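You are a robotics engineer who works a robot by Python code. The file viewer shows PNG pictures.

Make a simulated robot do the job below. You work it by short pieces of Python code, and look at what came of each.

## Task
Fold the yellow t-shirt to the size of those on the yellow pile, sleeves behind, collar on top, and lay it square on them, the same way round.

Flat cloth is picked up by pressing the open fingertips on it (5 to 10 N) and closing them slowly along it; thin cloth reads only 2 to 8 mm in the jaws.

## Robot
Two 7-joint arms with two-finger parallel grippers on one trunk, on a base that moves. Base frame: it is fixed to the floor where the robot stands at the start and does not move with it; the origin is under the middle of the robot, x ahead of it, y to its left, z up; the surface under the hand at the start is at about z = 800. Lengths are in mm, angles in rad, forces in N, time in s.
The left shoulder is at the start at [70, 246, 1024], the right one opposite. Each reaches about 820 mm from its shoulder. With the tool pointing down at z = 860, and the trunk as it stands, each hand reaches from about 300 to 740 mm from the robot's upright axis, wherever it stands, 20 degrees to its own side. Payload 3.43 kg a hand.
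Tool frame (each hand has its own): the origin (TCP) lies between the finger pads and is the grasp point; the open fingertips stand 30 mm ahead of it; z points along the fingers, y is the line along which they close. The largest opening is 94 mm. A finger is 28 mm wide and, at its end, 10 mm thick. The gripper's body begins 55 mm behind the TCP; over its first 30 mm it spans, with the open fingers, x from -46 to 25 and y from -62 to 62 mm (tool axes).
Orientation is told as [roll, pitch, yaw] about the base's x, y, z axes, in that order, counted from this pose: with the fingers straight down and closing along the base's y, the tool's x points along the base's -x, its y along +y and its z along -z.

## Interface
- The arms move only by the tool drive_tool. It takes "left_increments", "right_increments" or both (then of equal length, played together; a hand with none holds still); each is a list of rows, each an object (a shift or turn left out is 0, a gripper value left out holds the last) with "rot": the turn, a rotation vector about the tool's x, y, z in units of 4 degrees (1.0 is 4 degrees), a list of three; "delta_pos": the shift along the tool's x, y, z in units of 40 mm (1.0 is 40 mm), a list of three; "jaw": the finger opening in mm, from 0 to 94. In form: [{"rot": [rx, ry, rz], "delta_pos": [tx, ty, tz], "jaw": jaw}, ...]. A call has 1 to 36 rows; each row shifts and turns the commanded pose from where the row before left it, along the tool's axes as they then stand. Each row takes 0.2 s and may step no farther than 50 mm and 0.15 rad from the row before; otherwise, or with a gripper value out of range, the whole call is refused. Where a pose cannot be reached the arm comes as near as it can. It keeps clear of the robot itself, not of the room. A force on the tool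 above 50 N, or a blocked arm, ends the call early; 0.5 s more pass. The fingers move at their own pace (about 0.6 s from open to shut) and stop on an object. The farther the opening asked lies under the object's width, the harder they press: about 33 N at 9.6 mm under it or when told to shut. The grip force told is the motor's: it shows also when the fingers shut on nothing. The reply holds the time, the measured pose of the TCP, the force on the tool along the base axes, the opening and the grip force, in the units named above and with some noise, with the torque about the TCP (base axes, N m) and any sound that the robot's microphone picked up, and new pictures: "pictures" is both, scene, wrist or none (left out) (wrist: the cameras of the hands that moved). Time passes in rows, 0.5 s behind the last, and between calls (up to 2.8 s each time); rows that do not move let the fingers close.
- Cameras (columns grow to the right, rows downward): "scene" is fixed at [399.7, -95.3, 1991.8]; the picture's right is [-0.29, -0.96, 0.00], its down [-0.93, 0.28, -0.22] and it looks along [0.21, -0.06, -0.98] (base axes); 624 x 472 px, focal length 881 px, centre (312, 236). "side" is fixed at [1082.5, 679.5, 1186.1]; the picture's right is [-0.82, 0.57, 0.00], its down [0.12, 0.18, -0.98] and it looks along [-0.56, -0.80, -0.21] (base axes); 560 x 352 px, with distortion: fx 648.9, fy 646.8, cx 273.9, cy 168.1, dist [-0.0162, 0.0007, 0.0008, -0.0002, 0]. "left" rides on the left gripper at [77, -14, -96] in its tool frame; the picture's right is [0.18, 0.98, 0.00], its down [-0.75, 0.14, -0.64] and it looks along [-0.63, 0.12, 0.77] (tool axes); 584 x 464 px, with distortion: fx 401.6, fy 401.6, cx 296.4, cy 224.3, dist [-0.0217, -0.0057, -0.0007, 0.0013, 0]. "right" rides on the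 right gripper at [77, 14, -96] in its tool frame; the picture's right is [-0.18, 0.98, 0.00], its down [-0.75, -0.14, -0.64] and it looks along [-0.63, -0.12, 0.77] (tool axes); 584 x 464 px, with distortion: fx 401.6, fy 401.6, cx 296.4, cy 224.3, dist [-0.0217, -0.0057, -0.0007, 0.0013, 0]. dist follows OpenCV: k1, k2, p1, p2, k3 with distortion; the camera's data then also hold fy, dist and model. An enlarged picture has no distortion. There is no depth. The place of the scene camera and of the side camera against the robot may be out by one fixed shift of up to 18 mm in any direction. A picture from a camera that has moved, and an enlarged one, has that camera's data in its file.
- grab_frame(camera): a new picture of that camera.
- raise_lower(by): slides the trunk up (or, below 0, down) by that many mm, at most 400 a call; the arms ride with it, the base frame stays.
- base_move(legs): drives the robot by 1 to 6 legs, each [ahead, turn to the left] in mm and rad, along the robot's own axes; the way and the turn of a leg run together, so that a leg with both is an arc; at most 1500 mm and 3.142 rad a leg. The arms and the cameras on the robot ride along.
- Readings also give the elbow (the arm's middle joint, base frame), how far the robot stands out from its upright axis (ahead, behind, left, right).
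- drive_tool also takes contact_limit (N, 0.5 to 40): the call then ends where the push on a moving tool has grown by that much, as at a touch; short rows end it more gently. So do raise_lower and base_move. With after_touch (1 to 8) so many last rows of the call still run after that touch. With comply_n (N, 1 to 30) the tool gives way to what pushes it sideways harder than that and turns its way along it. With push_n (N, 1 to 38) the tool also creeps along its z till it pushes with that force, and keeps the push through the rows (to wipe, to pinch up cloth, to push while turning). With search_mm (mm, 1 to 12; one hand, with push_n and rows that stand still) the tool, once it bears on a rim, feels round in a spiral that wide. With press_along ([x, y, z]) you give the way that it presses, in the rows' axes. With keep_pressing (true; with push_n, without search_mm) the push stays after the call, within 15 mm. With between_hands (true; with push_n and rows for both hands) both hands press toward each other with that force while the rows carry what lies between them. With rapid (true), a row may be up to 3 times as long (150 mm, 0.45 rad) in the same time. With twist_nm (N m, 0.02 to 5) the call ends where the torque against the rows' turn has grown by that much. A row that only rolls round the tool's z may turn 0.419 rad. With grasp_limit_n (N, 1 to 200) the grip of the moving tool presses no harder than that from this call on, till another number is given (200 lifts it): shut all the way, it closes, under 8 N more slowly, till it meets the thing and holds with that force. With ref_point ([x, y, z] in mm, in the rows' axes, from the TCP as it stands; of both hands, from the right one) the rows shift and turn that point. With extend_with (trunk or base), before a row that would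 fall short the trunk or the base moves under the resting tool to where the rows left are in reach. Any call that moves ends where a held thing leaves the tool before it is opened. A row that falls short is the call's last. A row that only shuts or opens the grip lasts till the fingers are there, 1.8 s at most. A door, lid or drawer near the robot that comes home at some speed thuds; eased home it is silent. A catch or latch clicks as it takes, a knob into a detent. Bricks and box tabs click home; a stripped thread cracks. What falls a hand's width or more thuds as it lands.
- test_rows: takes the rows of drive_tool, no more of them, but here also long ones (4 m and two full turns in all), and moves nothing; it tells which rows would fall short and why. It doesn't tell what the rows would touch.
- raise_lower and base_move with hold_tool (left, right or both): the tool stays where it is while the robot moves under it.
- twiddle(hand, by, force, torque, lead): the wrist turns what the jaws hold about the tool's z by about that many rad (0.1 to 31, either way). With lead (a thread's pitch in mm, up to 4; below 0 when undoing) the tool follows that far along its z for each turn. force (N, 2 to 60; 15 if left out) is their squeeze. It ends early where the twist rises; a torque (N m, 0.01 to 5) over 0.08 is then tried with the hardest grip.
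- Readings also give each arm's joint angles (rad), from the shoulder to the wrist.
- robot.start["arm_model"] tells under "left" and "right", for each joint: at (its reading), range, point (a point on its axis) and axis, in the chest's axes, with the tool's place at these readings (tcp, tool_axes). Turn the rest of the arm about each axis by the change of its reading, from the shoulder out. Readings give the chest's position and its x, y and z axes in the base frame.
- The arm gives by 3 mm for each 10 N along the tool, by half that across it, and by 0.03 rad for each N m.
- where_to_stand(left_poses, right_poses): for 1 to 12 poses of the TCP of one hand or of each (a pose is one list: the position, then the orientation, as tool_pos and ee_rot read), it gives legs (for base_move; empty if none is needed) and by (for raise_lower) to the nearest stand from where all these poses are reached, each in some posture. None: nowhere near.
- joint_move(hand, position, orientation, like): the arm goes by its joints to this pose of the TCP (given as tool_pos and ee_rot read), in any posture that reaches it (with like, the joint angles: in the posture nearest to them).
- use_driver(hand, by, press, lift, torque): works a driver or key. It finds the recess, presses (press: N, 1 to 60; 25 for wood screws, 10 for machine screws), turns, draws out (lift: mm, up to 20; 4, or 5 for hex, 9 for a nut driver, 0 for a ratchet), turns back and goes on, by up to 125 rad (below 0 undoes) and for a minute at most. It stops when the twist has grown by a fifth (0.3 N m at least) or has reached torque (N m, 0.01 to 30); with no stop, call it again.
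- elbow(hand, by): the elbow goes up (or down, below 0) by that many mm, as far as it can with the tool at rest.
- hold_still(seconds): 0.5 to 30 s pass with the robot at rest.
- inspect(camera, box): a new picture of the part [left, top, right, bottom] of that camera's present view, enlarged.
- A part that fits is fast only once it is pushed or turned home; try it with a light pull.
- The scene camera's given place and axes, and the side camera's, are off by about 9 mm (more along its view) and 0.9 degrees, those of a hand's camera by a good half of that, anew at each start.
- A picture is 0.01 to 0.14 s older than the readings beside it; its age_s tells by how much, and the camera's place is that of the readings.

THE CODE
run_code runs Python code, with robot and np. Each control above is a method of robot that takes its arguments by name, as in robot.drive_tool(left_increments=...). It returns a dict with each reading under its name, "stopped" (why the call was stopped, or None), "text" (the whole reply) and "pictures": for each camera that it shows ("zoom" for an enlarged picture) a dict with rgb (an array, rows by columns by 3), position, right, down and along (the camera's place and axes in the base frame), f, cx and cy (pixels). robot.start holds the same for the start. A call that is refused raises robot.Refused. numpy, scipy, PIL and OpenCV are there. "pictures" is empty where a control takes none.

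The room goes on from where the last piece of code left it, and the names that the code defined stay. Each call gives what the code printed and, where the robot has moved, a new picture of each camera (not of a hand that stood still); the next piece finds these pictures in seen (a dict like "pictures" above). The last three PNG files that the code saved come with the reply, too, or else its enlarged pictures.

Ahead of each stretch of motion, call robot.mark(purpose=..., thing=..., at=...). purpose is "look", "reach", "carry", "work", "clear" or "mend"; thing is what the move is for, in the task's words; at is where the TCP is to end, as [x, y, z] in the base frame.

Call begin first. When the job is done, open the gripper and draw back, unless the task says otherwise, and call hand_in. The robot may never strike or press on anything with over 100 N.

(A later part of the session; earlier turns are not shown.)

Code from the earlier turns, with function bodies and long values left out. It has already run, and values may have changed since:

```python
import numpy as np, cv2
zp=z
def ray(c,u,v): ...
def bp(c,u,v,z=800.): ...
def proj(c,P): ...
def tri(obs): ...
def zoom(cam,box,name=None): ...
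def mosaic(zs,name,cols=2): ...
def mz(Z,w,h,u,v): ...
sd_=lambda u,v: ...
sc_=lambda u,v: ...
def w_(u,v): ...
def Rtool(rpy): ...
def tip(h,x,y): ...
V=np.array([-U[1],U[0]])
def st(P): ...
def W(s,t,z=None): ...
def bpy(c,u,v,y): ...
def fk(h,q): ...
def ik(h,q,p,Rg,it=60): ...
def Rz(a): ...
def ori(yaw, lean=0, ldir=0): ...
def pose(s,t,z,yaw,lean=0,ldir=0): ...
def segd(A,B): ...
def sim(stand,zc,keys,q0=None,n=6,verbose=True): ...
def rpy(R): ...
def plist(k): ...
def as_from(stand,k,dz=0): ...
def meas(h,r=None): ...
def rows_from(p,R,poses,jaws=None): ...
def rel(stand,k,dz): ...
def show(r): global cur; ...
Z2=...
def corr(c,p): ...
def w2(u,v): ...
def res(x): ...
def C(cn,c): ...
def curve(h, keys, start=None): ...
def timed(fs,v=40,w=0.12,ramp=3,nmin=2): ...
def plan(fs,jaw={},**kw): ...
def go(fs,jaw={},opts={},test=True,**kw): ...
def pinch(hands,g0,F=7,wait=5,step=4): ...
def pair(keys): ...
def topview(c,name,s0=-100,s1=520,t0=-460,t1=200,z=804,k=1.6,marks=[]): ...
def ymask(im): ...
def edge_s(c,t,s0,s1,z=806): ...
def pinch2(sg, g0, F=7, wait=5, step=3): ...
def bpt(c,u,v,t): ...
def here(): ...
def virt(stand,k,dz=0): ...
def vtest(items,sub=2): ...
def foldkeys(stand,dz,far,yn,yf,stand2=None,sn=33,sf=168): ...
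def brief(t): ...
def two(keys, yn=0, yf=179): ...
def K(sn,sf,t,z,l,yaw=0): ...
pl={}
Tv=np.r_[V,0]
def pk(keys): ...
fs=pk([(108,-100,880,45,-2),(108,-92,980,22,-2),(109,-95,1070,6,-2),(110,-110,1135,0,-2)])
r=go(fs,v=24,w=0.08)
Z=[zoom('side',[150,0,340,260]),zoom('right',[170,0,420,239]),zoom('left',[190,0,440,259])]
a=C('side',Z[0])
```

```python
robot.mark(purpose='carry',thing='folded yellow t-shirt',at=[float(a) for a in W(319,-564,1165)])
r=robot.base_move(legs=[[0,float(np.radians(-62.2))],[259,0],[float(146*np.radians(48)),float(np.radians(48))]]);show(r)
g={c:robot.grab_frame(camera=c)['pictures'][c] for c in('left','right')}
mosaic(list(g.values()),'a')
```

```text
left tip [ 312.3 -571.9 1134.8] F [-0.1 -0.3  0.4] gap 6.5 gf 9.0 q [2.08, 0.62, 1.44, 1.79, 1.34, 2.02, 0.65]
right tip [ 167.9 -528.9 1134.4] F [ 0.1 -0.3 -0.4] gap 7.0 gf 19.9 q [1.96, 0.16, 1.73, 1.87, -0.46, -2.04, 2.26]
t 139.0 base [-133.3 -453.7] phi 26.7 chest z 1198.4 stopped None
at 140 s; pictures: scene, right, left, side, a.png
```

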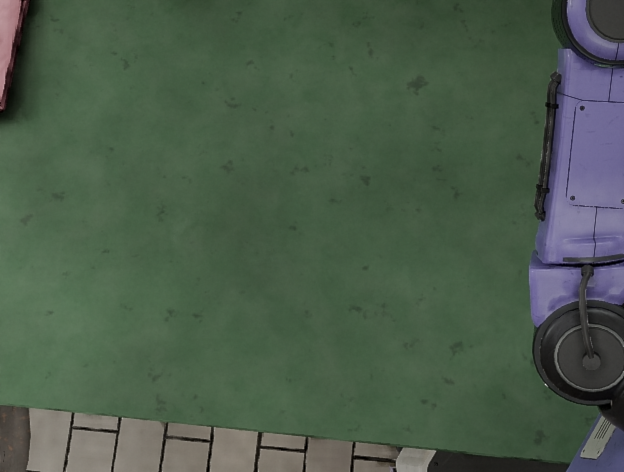

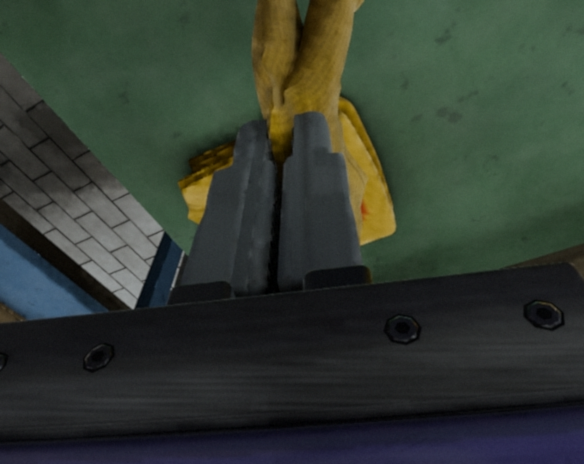

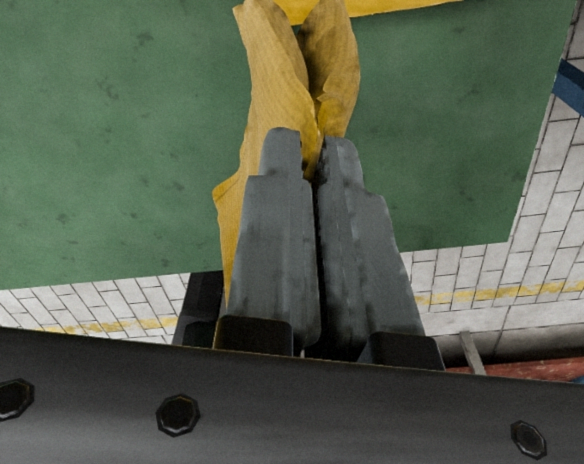

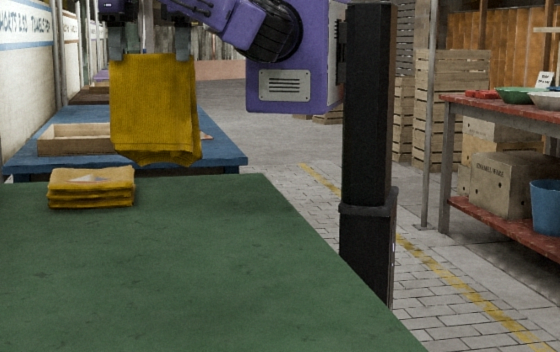

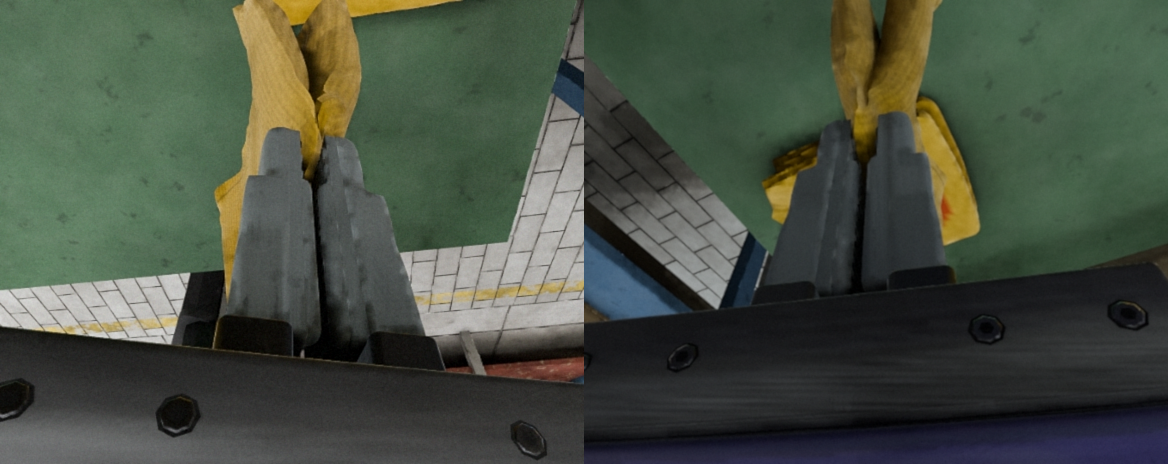

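```python
Z=[zoom('side',[85,25,225,112]),zoom('right',[160,80,420,286]),zoom('side',[30,135,220,225]),zoom('left',[250,0,500,100])];print(mosaic(Z,'b'))
```

```text
(584, 462)
at 141 s; pictures: b.png
```

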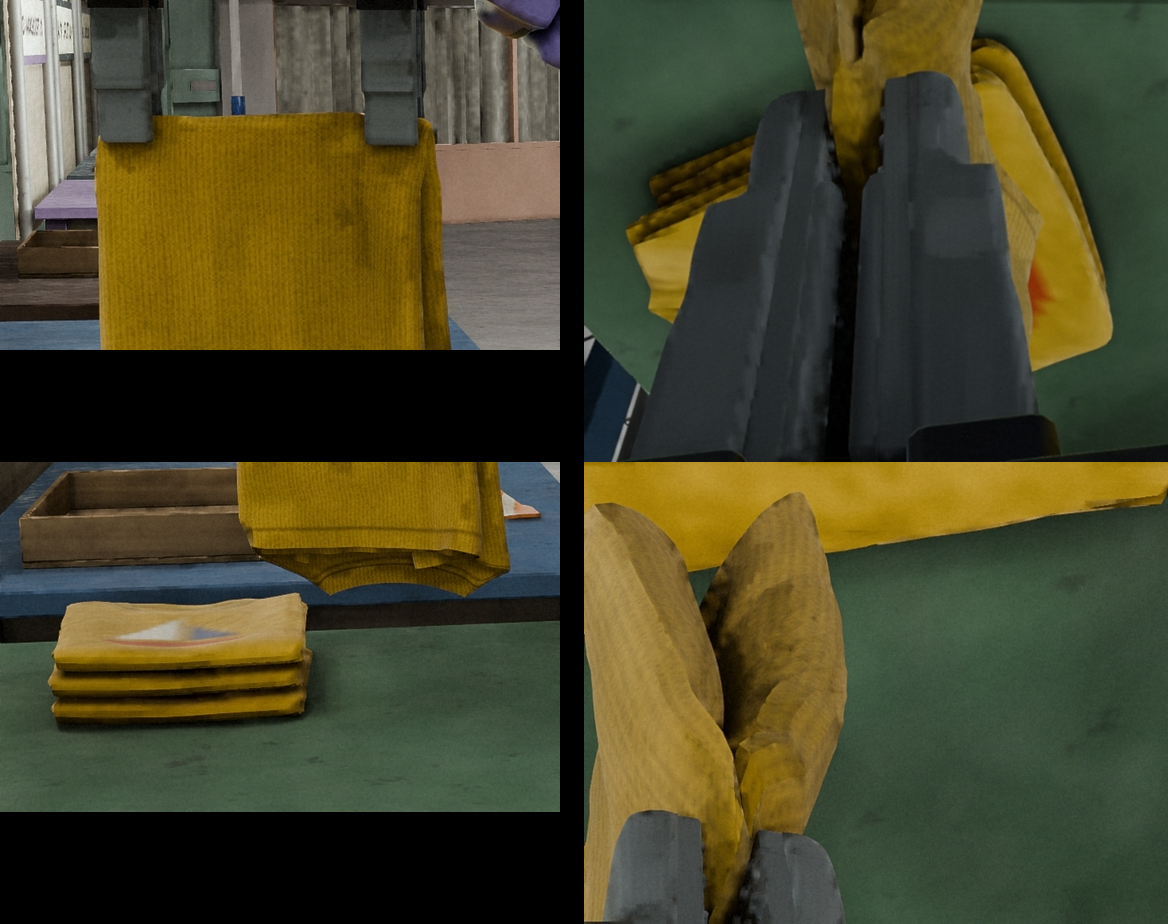

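```python
a,b_,c_,d_=C('side',Z[0]),C('right',Z[1]),C('side',Z[2]),C('left',Z[3])
zr,zl,zpc=C('right',Z2[0]),C('left',Z2[1]),C('side',zp)
for nm,o in dict(farFold=[(b_,1111-584,340),(zl,977-584,372),(zpc,77,160)],nearSh=[(b_,635-584,246),(zr,64,268),(zpc,438,69)],nearCol=[(b_,650-584,309),(zr,70,325)],nearSh2=[(b_,626-584,230),(zr,52,245)],nearShBot=[(b_,650-584,180),(zr,55,193)],nearFold=[(b_,980-584,82),(zpc,443,148)],sail=[(zr,281,304),(zpc,270,104)]).items():
    P,e=tri(o);print(nm,st(P),np.round(e,1))
print('fold edge',[st(bp(b_,p[0]-584,p[1],852)) for p in[(1005,85),(1035,130),(1070,200),(1100,280),(1112,335)]])
print('fold edge bottom',[st(bp(b_,p[0]-584,p[1],808)) for p in[(985,38),(1015,55),(1060,150),(1100,255)]])
print('far side',[st(bp(b_,p[0]-584,p[1],856)) for p in[(1105,348),(1035,371)]],[st(bp(zl,p[0]-584,p[1],856)) for p in[(960,381),(750,436)]],st(bp(zr,460,352,856)),st(bp(zr,380,396,856)))
print('near side',[st(bp(d_,p[0]-584,p[1]-462,850)) for p in[(690,571),(830,552),(1000,522),(1160,503)]])
print('hang',[bpt(c_,p[0],p[1]-462,t) for p,t in[((331,597),-565),((466,597),-535)]])
print('tips',[ (proj(a,meas(h)[0]+30*meas(h)[1][:,2]+np.r_[V*13,0])) for h in('left','right')])
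```

```text
farFold [ 474.8 -535.2  859.9] [1.9 1.9 0.7]
nearSh [ 294.9 -747.8  857.2] [1.  0.5 1. ]
nearCol [ 341.2 -774.5  847.3] [0.7 0.7]
nearSh2 [ 287.7 -750.5  846.6] [2.7 2.7]
nearShBot [ 285.9 -744.8  803.2] [0.9 0.9]
nearFold [ 290.8 -540.3  855.3] [1.6 1.6]
sail [ 387.4 -665.1  857.7] [0.8 0.8]
fold edge [array([ 301. , -530.5,  852. ]), array([ 330.5, -526.1,  852. ]), array([ 378. , -524.1,  852. ]), array([ 437.1, -526.6,  852. ]), array([ 480.6, -533.3,  852. ])]
fold edge bottom [array([ 293. , -534.2,  808. ]), array([ 308.7, -523.6,  808. ]), array([ 373. , -521.5,  808. ]), array([ 454. , -524.2,  808. ])]
far side [array([ 485.1, -539.9,  856. ]), array([ 484.2, -584.7,  856. ])] [array([ 480.4, -549.8,  856. ]), array([ 488.5, -670.6,  856. ])] [ 485.8 -600.6  856. ] [ 492.9 -653.6  856. ]
near side [array([ 291.4, -567.3,  850. ]), array([ 291.4, -623.1,  850. ]), array([ 293.8, -689. ,  850. ]), array([ 292.7, -749.5,  850. ])]
hang [array([ 266.5, -565. ,  889.1]), array([ 162.5, -535. ,  890.2])]
tips [array([[124.9, 142.3]]), array([[390.6, 142.3]])]
at 141 s; pictures: none, as the robot has not moved
```

```python
sN=(-133.3,-453.7,26.7)
for l0,l1 in[(-22,-25),(-22,-32),(-25,-40),(-15,-25)]:
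    it=[(sN,0)+K(s-75,s+75,t,z,l,0) for s,t,z,l in[(330,-680,1135,l0*.6),(395,-775,1125,l0),(395,-772,1097,l0),(393,-700,1037,l0),(389,-585,928,(l0+l1)/2),(387,-541,882,l1),(387,-515,895,l1*.7),(387,-505,940,-5)]]
    print(l0,l1,brief(vtest(it,3)))
```

```text
-22 -25 every row is in reach
-22 -32 right hand would fall short: row 18, 19, 20, 21 (row 18: the arm would meet the robot's body; short by 15.0 mm and 0.017 rad
-25 -40 right hand would fall short: row 17, 18, 19, 20, 21 (row 17: the arm would meet the robot's body; short by 19.0 mm and 0.035 rad
-15 -25 left hand would fall short: row 6, 7, 8, 9 (row 6: the arm is stretched; short by 14.0 mm and 0.017 rad
at 141 s; pictures: scene, side
```

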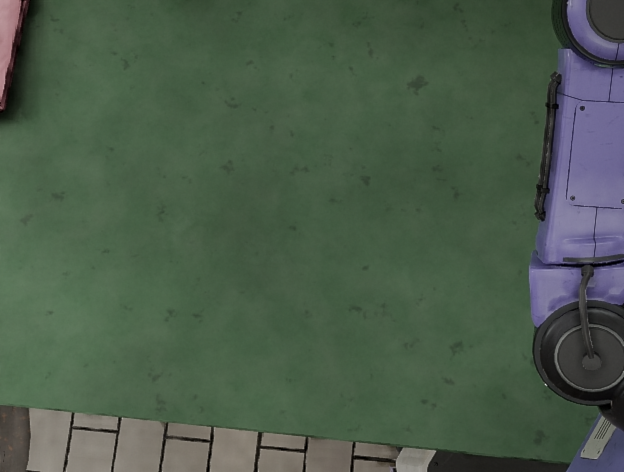

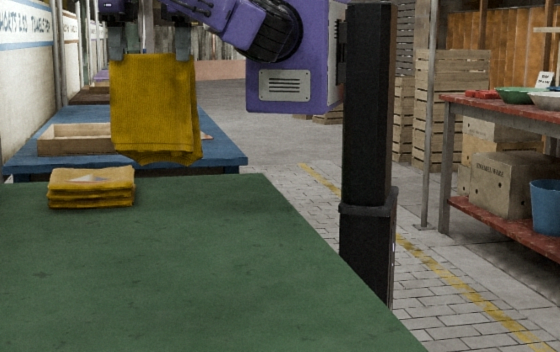

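```python
robot.mark(purpose='carry',thing='folded yellow t-shirt, to the yellow pile',at=[float(a) for a in pose(469,-764,1120,179,22,-90)[0]])
r=go(pk([(325,-665,1136,-11,-8),(394,-764,1120,-22,0)]),v=22,w=0.06,ramp=4)
Z=[zoom('side',[10,100,190,220]),zoom('side',[20,20,180,120])];print(mosaic(Z,'b'))
```

```text
rows 17
left tip [ 469.5 -763.6 1120.4] F [-0.4 -0.9 -0.1] gap 6.2 gf 8.0 q [1.8, 0.05, 1.54, 0.65, 1.39, 1.68, 0.55]
right tip [ 319.6 -763.8 1120.3] F [ 0.5 -0.4 -0.9] gap 7.0 gf 18.9 q [1.89, 0.26, 1.52, 1.4, -0.66, -2.42, 1.54]
t 144.6 base [-133.3 -453.7] phi 26.7 chest z 1198.2 stopped None
(560, 350)
at 145 s; pictures: scene, right, left, side, b.png
```

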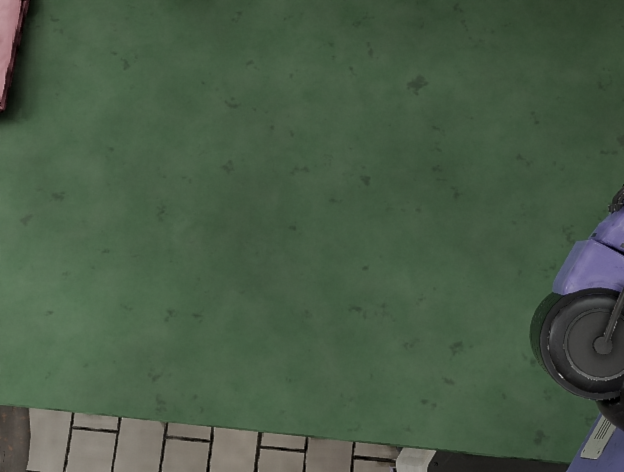

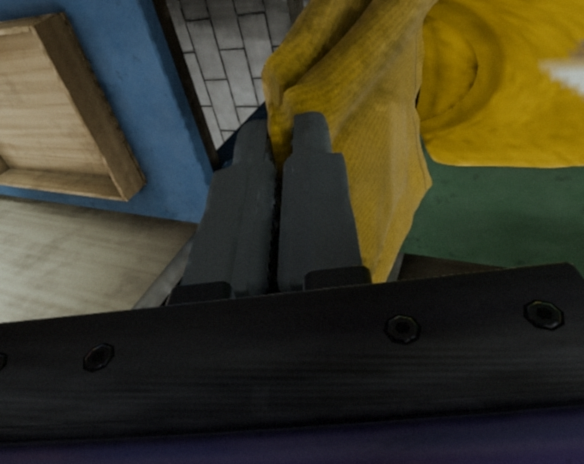

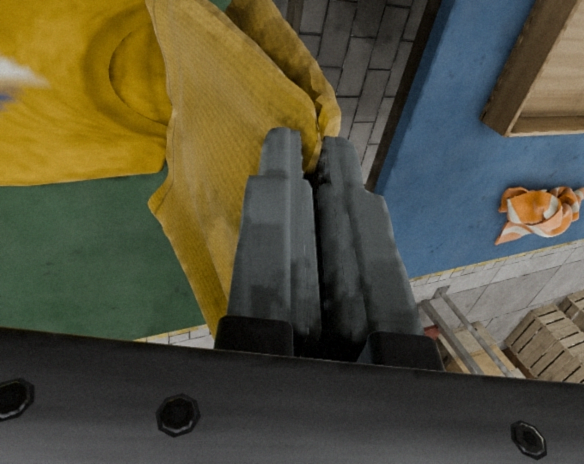

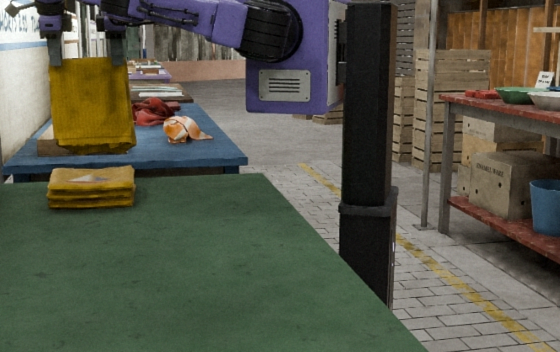

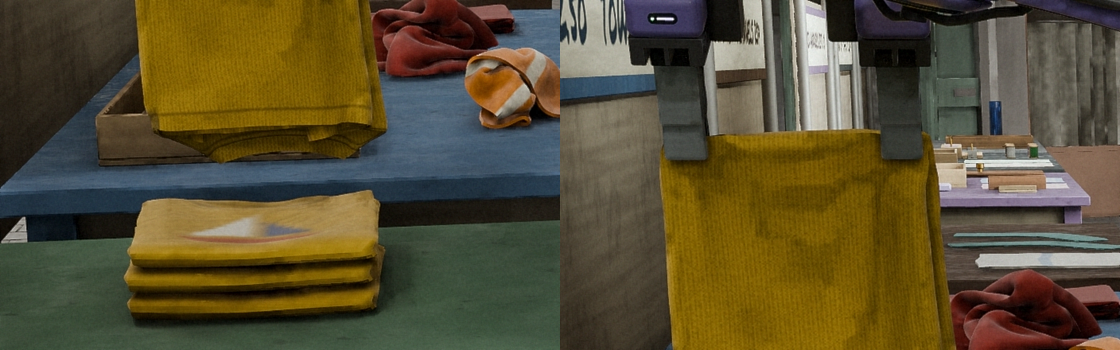

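```python
cl,cr,a=C('left',seen['left']),C('right',seen['right']),C('side',Z[0])
for nm,o in dict(hemNear=[(cl,149,204),(a,371,122)],hemFar=[(cr,432,184),(a,153,130)],pileShFar=[(cr,433,161),(a,143,203)],pileShNear=[(cl,163,170),(a,372,191)]).items():
    P,e=tri(o);print(nm,st(P),np.round(e,1))
print([bpt(a,*p,-778) for p in[(222,163),(346,159),(387,131),(160,135)]])
print('far side',[st(bp(cr,*p,856)) for p in[(440,164),(500,167),(580,168)]],'near',[st(bp(cl,*p,853)) for p in[(160,172),(80,181),(2,186)]])
```

```text
hemNear [ 296.5 -728.3  918.3] [6. 6.]
hemFar [ 474.7 -735.9  920.3] [1.5 1.5]
pileShFar [ 489.7 -743.2  855.8] [0.2 0.2]
pileShNear [ 296.  -748.6  855.3] [1.8 1.8]
[array([ 424.7, -778. ,  882.2]), array([ 316.6, -778. ,  881.1]), array([ 279. , -778. ,  905.3]), array([ 475.8, -778. ,  909.7])]
far side [array([ 492.7, -736. ,  856. ]), array([ 492.2, -679. ,  856. ]), array([ 488.1, -611.7,  856. ])] near [array([ 294.4, -745.4,  853. ]), array([ 290.5, -668.7,  853. ]), array([ 291.4, -602.7,  853. ])]
at 145 s; pictures: none, as the robot has not moved
```

```python
robot.mark(purpose='carry',thing='folded yellow t-shirt, lay on the yellow pile',at=[float(a) for a in pose(463,-538,882,179,25,-90)[0]])
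fs=pk([(398,-781,1088,-25,2),(400,-784,1053,-26,2.5),(399,-750,1046,-25,2.5),(397,-710,1037,-24,2.5),(394,-660,1005,-23,2.5),(391,-610,960,-23,2.5),(389,-570,918,-24,2.5),(388,-542,884,-25,2.5)])
r=go(fs,v=17,w=0.06,ramp=3)
if r:
    Z=[zoom('side',[20,130,170,224])];print(mosaic(Z,'b',1))
```

```text
rows 26
left tip [ 462.4 -540.3  883. ] F [-0.7 -1.2  1.9] gap 6.2 gf 7.7 q [1.37, 0.94, 1.5, 1.64, 1.32, 1.11, 0.84]
right tip [ 312.5 -545.9  883.5] F [ 0.9 -1.2  0.1] gap 7.0 gf 19.6 q [1.43, -0.34, 1.35, 1.11, -1.13, -2.13, 1.7]
t 151.1 base [-133.3 -453.7] phi 26.7 chest z 1198.8 stopped None
(560, 350)
at 152 s; pictures: scene, right, left, side, b.png
```

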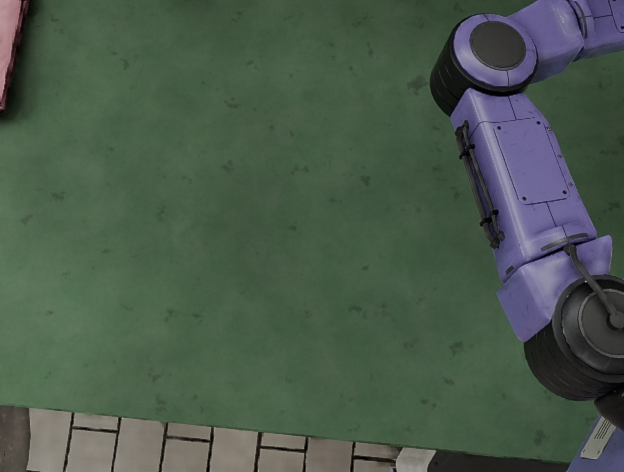

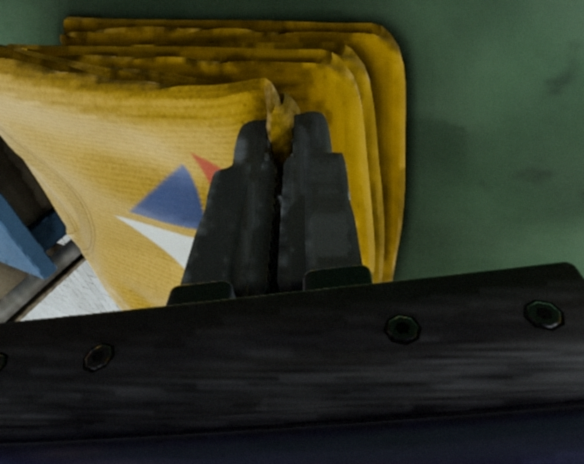

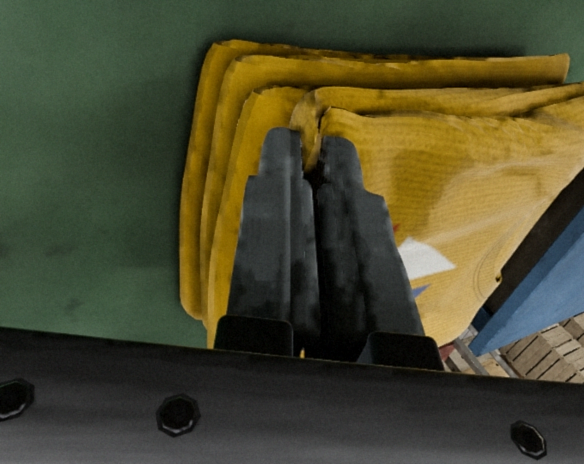

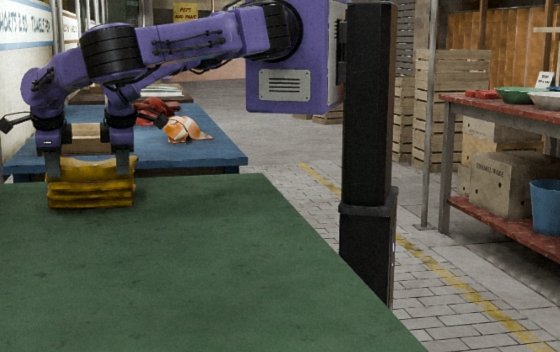

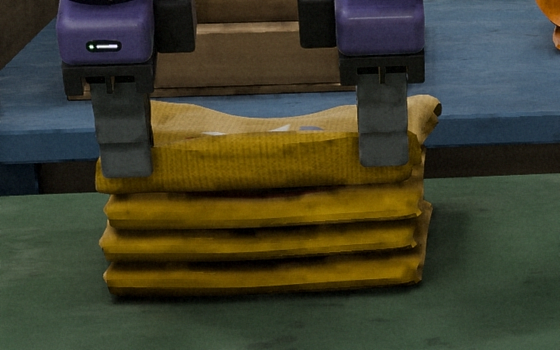

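```python
Z=[zoom('side',[20,130,170,224]),zoom('right',[0,0,260,206]),zoom('left',[340,20,584,213]),zoom('left',[380,160,584,360])];print(mosaic(Z,'b'))
cl,cr=C('left',seen['left']),C('right',seen['right'])
for z in(865,875):
    print(z,'R',[st(bp(cr,*p,z)) for p in[(116,216),(0,57),(100,72),(200,88),(265,80)]])
    print(z,'L',[st(bp(cl,*p,z)) for p in[(455,267),(583,100),(500,117),(400,117),(330,108),(400,88),(500,90),(583,84)]])
print(st(tri([(cr,116,216),(cl,455,267)])[0]),tri([(cr,116,216),(cl,455,267)])[1])
```

```text
(584, 462)
865 R [array([ 394.9, -702.7,  865. ]), array([ 286.6, -728.3,  865. ]), array([ 293.2, -652.4,  865. ]), array([ 298.4, -594.6,  865. ]), array([ 293.6, -561.8,  865. ])]
865 L [array([ 353.9, -704.4,  865. ]), array([ 482.9, -724. ,  865. ]), array([ 472.3, -660. ,  865. ]), array([ 472.2, -594.7,  865. ]), array([ 475.9, -558.5,  865. ]), array([ 484.7, -588.7,  865. ]), array([ 486. , -649.1,  865. ]), array([ 491.7, -713.7,  865. ])]
875 R [array([ 382.6, -685.2,  875. ]), array([ 282.7, -708.9,  875. ]), array([ 288.8, -638.9,  875. ]), array([ 293.6, -585.6,  875. ]), array([ 289.2, -555.4,  875. ])]
875 L [array([ 368.8, -685. ,  875. ]), array([ 487.1, -703. ,  875. ]), array([ 477.4, -644.4,  875. ]), array([ 477.3, -584.5,  875. ]), array([ 480.7, -551.4,  875. ]), array([ 488.7, -579. ,  875. ]), array([ 489.9, -634.4,  875. ]), array([ 495.2, -693.6,  875. ])]
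[ 376.  -675.9  880. ] [np.float64(0.27169154088608527), np.float64(0.27169154088623637)]
at 157 s; pictures: b.png
```

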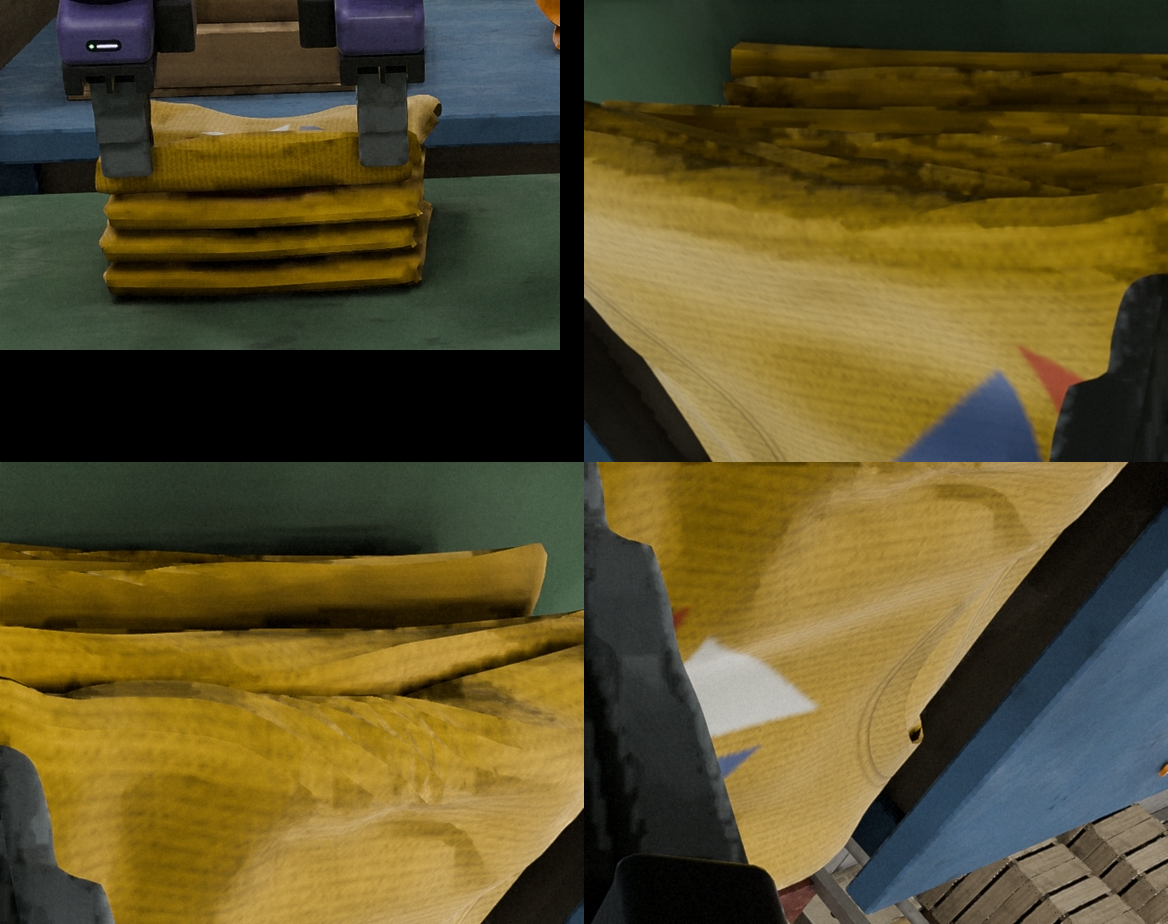

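```python
robot.mark(purpose='carry',thing='folded yellow t-shirt, square on the yellow pile',at=[float(a) for a in pose(466,-531,884,179,24,-90)[0]])
r=go(pk([(391,-533,884,-24,2)]),v=4,w=0.03,ramp=1.5)
if r:
    robot.mark(purpose='clear',thing='folded yellow t-shirt',at=[float(a) for a in W(466,-490,975)])
    fs=pk([(391,-523,886,-19,2),(391,-507,888,-11,2),(391,-492,893,-5,1),(391,-487,915,-2,0),(389,-490,950,0,0)])
    r=go(fs,jaw={'left':(0,32),'right':(0,32)},v=9,w=0.05,ramp=2)
    if r: Z=[zoom('side',[20,130,170,224])];print(mosaic(Z,'b',1))
```

```text
rows 4
left tip [ 465.9 -529.9  884. ] F [-0.9 -1.9  1.2] gap 6.2 gf 7.8 q [1.39, 0.96, 1.49, 1.64, 1.32, 1.13, 0.81]
right tip [ 316.3 -535.2  884. ] F [ 0.5 -1.1  0.1] gap 7.0 gf 19.4 q [1.43, -0.38, 1.35, 1.06, -1.13, -2.11, 1.68]
t 158.9 base [-133.3 -453.7] phi 26.7 chest z 1198.8 stopped None
rows 16
left tip [ 463.8 -489.8  949.6] F [ 0.  -0.5  0.8] gap 32.4 gf 0.1 q [1.72, 0.82, 1.3, 1.59, 1.16, 1.69, 0.68]
right tip [ 313.6 -490.5  950.1] F [-0.1  0.1 -0.2] gap 31.9 gf 0.1 q [1.45, -0.19, 1.62, 1.26, -1.07, -1.95, 1.62]
t 163.2 base [-133.3 -453.7] phi 26.7 chest z 1197.6 stopped None
(560, 350)
at 163 s; pictures: scene, right, left, side, b.png
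```

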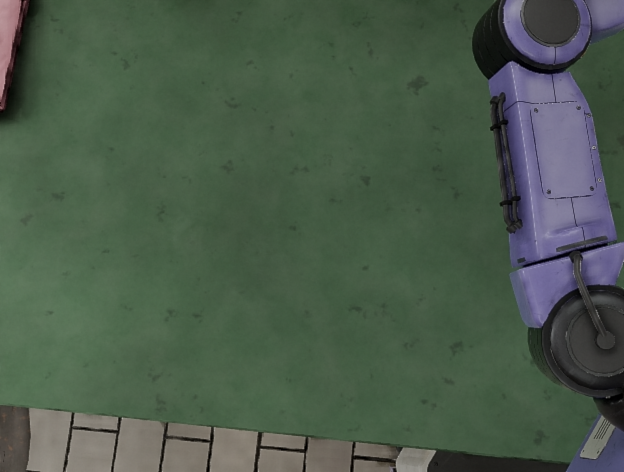

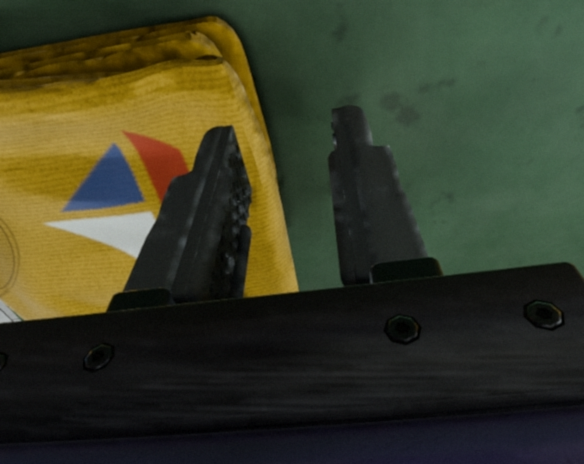

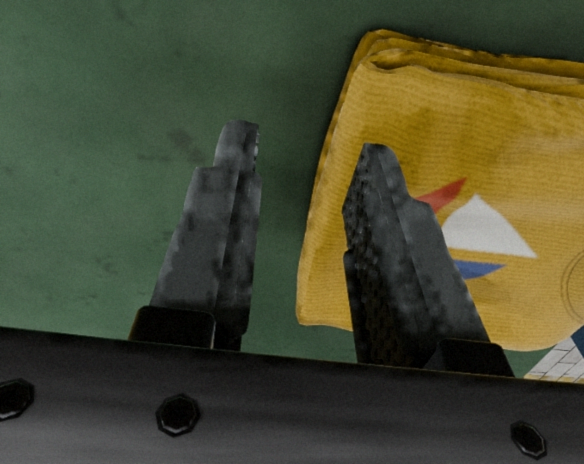

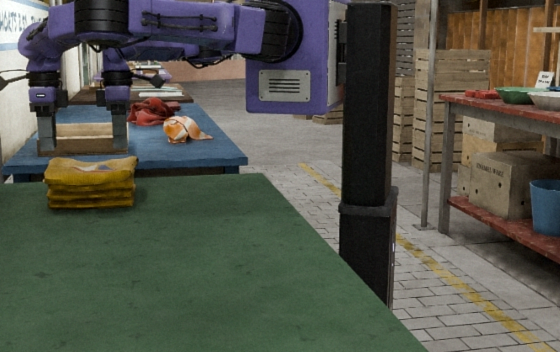

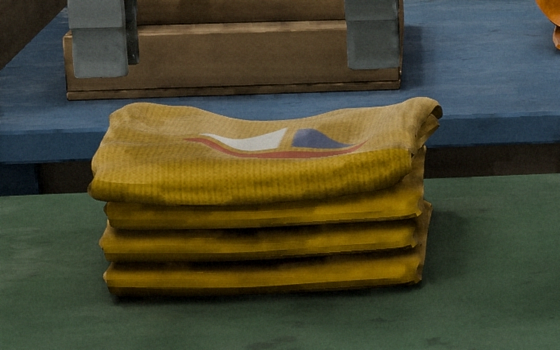

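```python
cl,cr,a=C('left',seen['left']),C('right',seen['right']),C('side',Z[0])
for nm,o in dict(sail=[(cr,45,224),(cl,537,256)],hullFar=[(cl,467,178),(a,181,139)],hullNear=[(cr,122,131),(a,366,144)],foldFar=[(cl,366,63),(a,90,188)],foldNear=[(cr,224,60),(a,410,158),(cl,299,322)],pileFarBot=[(cl,370,31),(a,104,280)],pileNearBot=[(cr,216,17),(a,421,266)]).items():
    P,e=tri(o);print(nm,st(P),np.round(e,1))
print('fold edge R',[st(bp(cr,*p,868)) for p in[(232,68),(270,150),(298,290)]])
print('fold edge L',[st(bp(cl,*p,868)) for p in[(363,68),(335,140),(305,240),(297,315)]])
print('near R',[st(bp(cr,*p,876)) for p in[(200,59),(120,72),(2,95)]],'near L',[st(bp(cl,*p,876)) for p in[(330,326),(510,350)]])
print('far L',[st(bp(cl,*p,876)) for p in[(400,68),(480,84),(580,98)]])
print('side',[bpt(a,*p,t) for p,t in[((442,110),-750),((110,118),-740),((135,103),-740)]])
Z=[zoom('left',[280,10,584,360]),zoom('right',[0,0,320,330])];mosaic(Z,'b')
```

```text
sail [ 377.3 -667.5  878.5] [0.5 0.5]
hullFar [ 434.6 -585.6  890.5] [0.8 0.8]
hullNear [ 322.3 -584.8  882.6] [0.1 0.1]
foldFar [ 480.3 -518.9  876.9] [0.3 0.3]
foldNear [ 294.3 -518.7  887.1] [0.9 1.1 1. ]
pileFarBot [ 479.4 -530.1  817. ] [1.5 1.5]
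pileNearBot [ 290.8 -533.4  814.3] [0.4 0.4]
fold edge R [array([ 305.3, -520.4,  868. ]), array([ 355.8, -511.4,  868. ]), array([ 482.4, -516.9,  868. ])]
fold edge L [array([ 475.3, -520. ,  868. ]), array([ 434.4, -515.3,  868. ]), array([ 357.7, -512.3,  868. ]), array([ 275.7, -520.5,  868. ])]
near R [array([ 295.8, -533. ,  876. ]), array([ 294.5, -575. ,  876. ]), array([ 293.9, -642.6,  876. ])] near L [array([ 276.2, -547.2,  876. ]), array([ 265.8, -709.4,  876. ])]
far L [array([ 480.7, -535.5,  876. ]), array([ 479.9, -576.7,  876. ]), array([ 481.9, -630. ,  876. ])]
side [array([ 275.8, -750. ,  871. ]), array([ 496.8, -740. ,  877.3]), array([ 479.8, -740. ,  887. ])]
at 163 s; pictures: b.png
```

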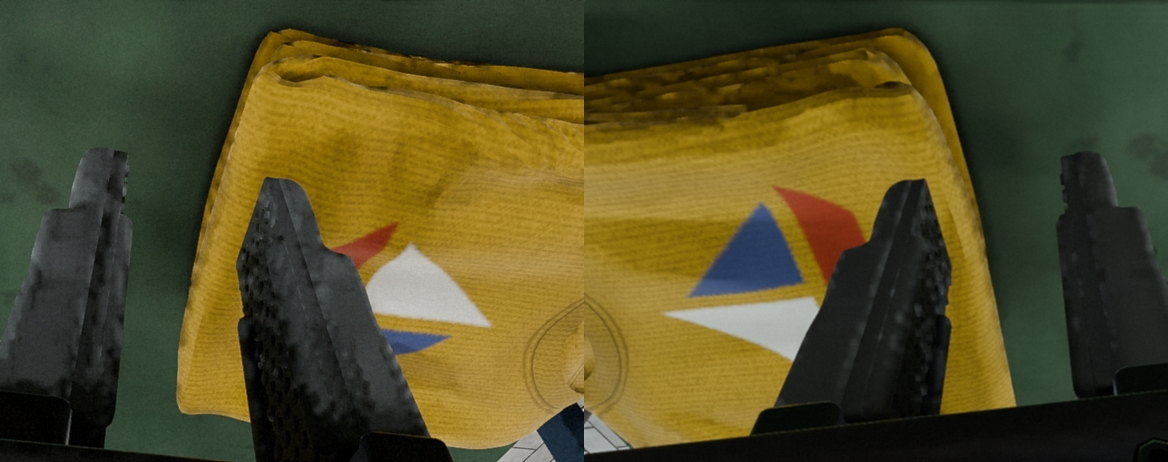

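```python
robot.mark(purpose='clear',thing='yellow pile',at=[float(a) for a in W(225,-640,1150)])
fs={'left':curve('left',[(460,-470,1030,179),(440,-440,1110,185)]),'right':curve('right',[(285,-545,1040,0),(228,-640,1120,0)])}
r=go(fs,jaw={'left':(0,94),'right':(0,94)},v=35,ramp=3)
```

```text
rows 10
left tip [ 439.6 -439.8 1110.3] F [-0.4 -0.8 -0.2] gap 93.7 gf 0.2 q [2.07, 0.97, 1.32, 1.72, 1.15, 2.09, 0.58]
right tip [ 227.7 -640.  1119.7] F [ 0.1  0.5 -0.6] gap 94.0 gf 0.0 q [1.79, 0.38, 1.76, 1.8, -0.52, -2.22, 1.79]
t 165.8 base [-133.3 -453.7] phi 26.7 chest z 1197.7 stopped None
at 166 s; pictures: scene, right, left, side
```

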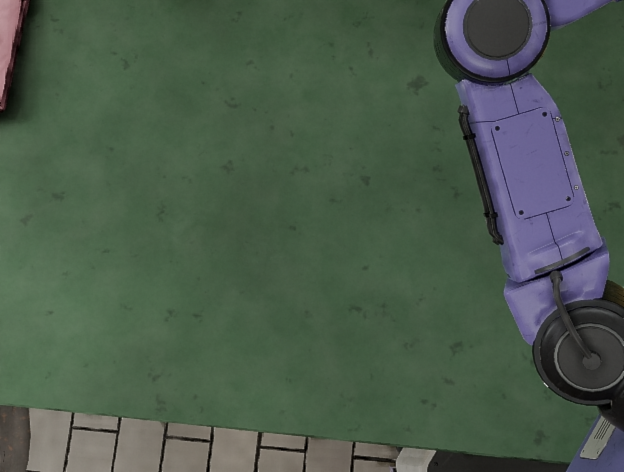

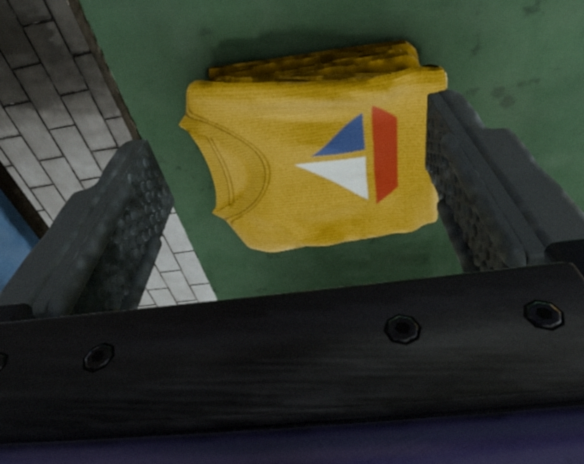

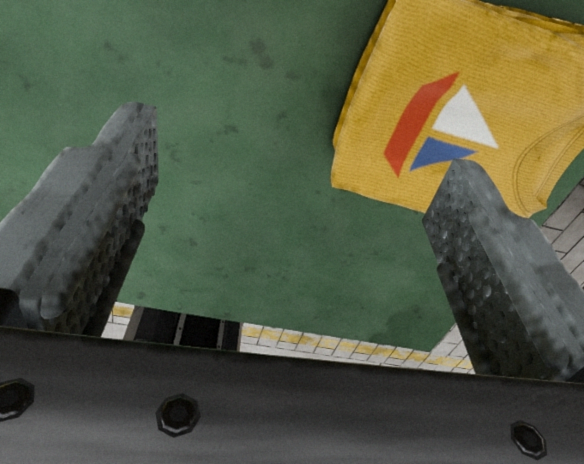

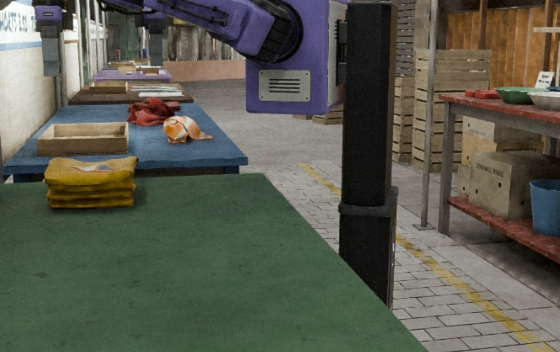

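```python
Z=[zoom('right',[165,25,465,263]),zoom('left',[310,0,584,230]),zoom('side',[25,140,155,222])];mosaic(Z,'b')
cl,cr=C('left',seen['left']),C('right',seen['right'])
pileo=[(291,-532),(300,-524),(378,-522),(478,-531),(486,-560),(492,-680),(490,-743),(447,-770),(395,-755),(341,-773),(293,-748),(291,-620)]
topview(C('right',Z[0]),'a',s0=240,s1=540,t0=-820,t1=-480,z=876,k=3,marks=pileo)
for nm,o in dict(colNear=[(cr,179,125),(cl,546,207)],sail=[(cr,294,165),(cl,498,149)],foldNear=[(cr,446,70),(cl,332,185)]).items():
    P,e=tri(o);print(nm,st(P),np.round(e,1))
print('colFar',st(bp(cr,214,213,868)),'pile bottom corners',st(bp(cr,209,70,803)),st(bp(cr,410,43,808)))
```

```text
colNear [ 319.2 -778.1  861.9] [1.3 1.3]
sail [ 377.3 -666.3  879.6] [1.4 1.4]
foldNear [ 298.9 -516.9  890.9] [0.2 0.2]
colFar [ 434.8 -776.4  868. ] pile bottom corners [ 288.7 -746.9  803. ] [ 297.  -530.5  808. ]
at 166 s; pictures: b.png, a.png
```

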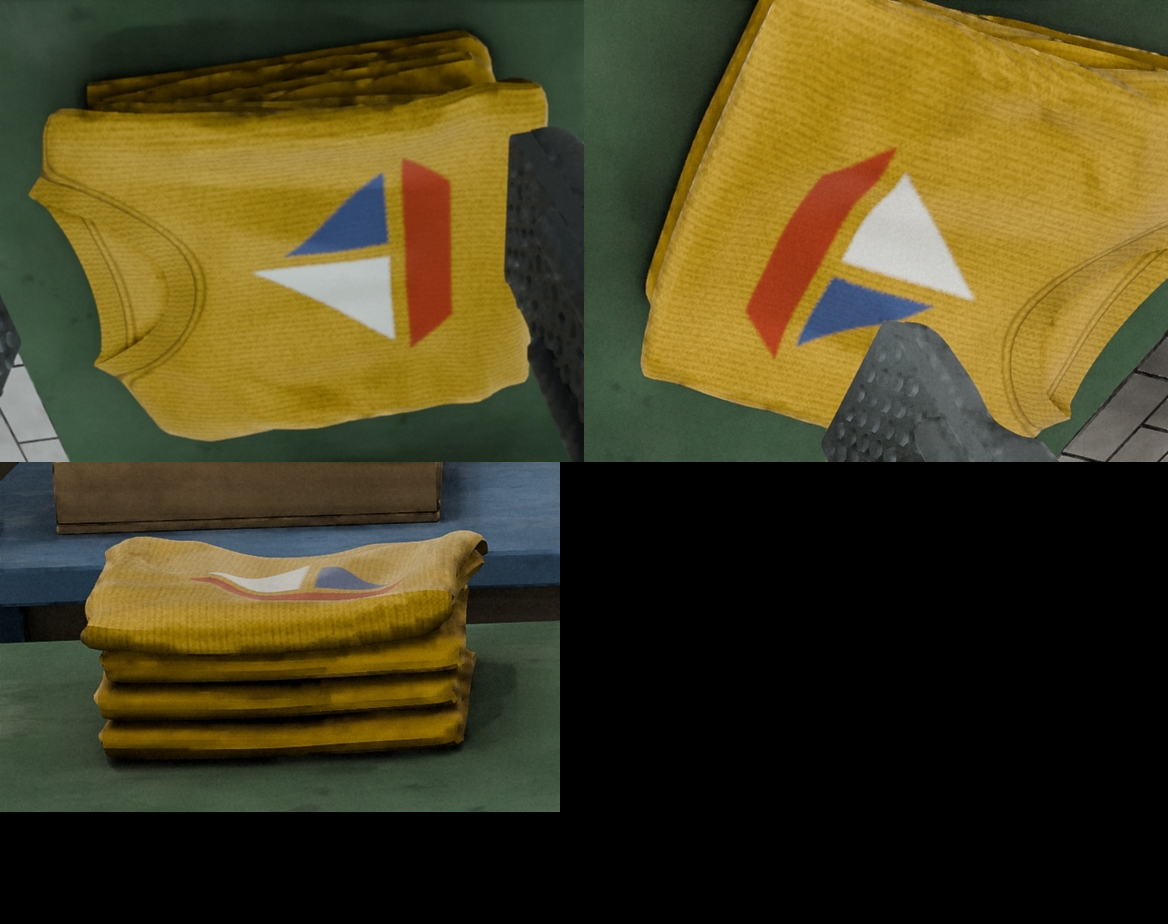

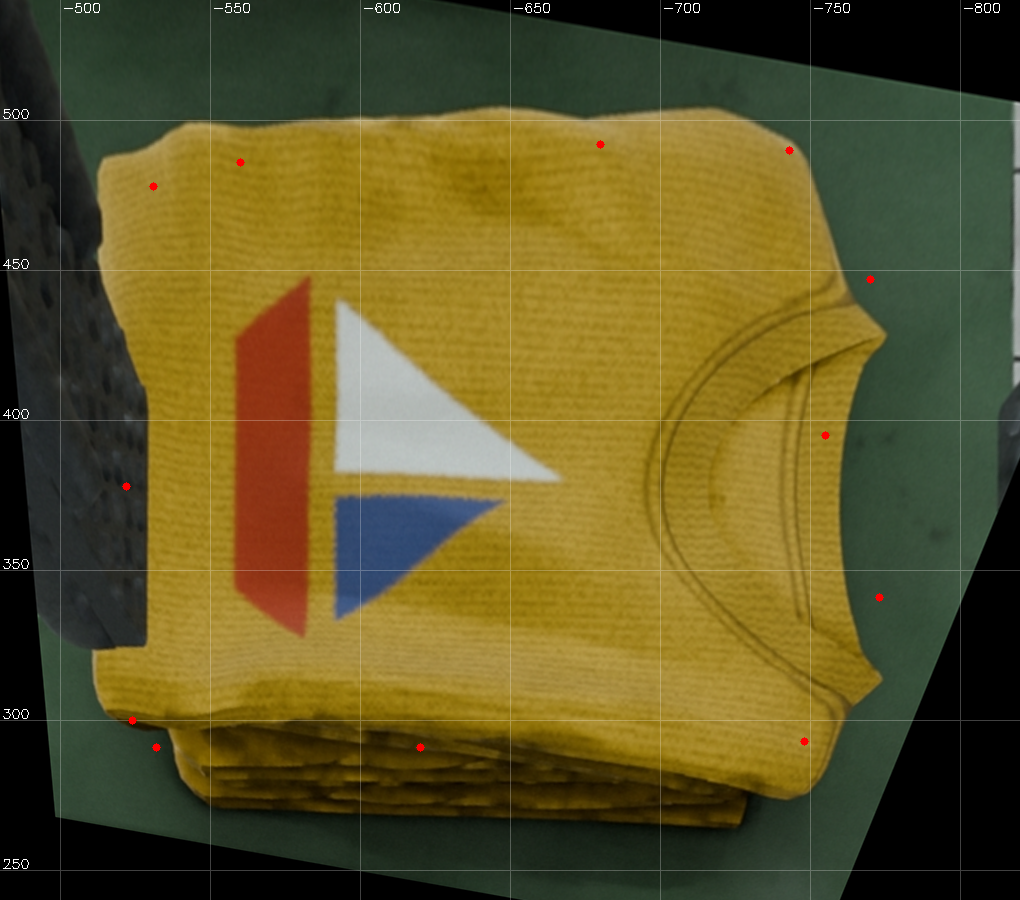

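Request:
hand_in()

```text
Handed in.
```

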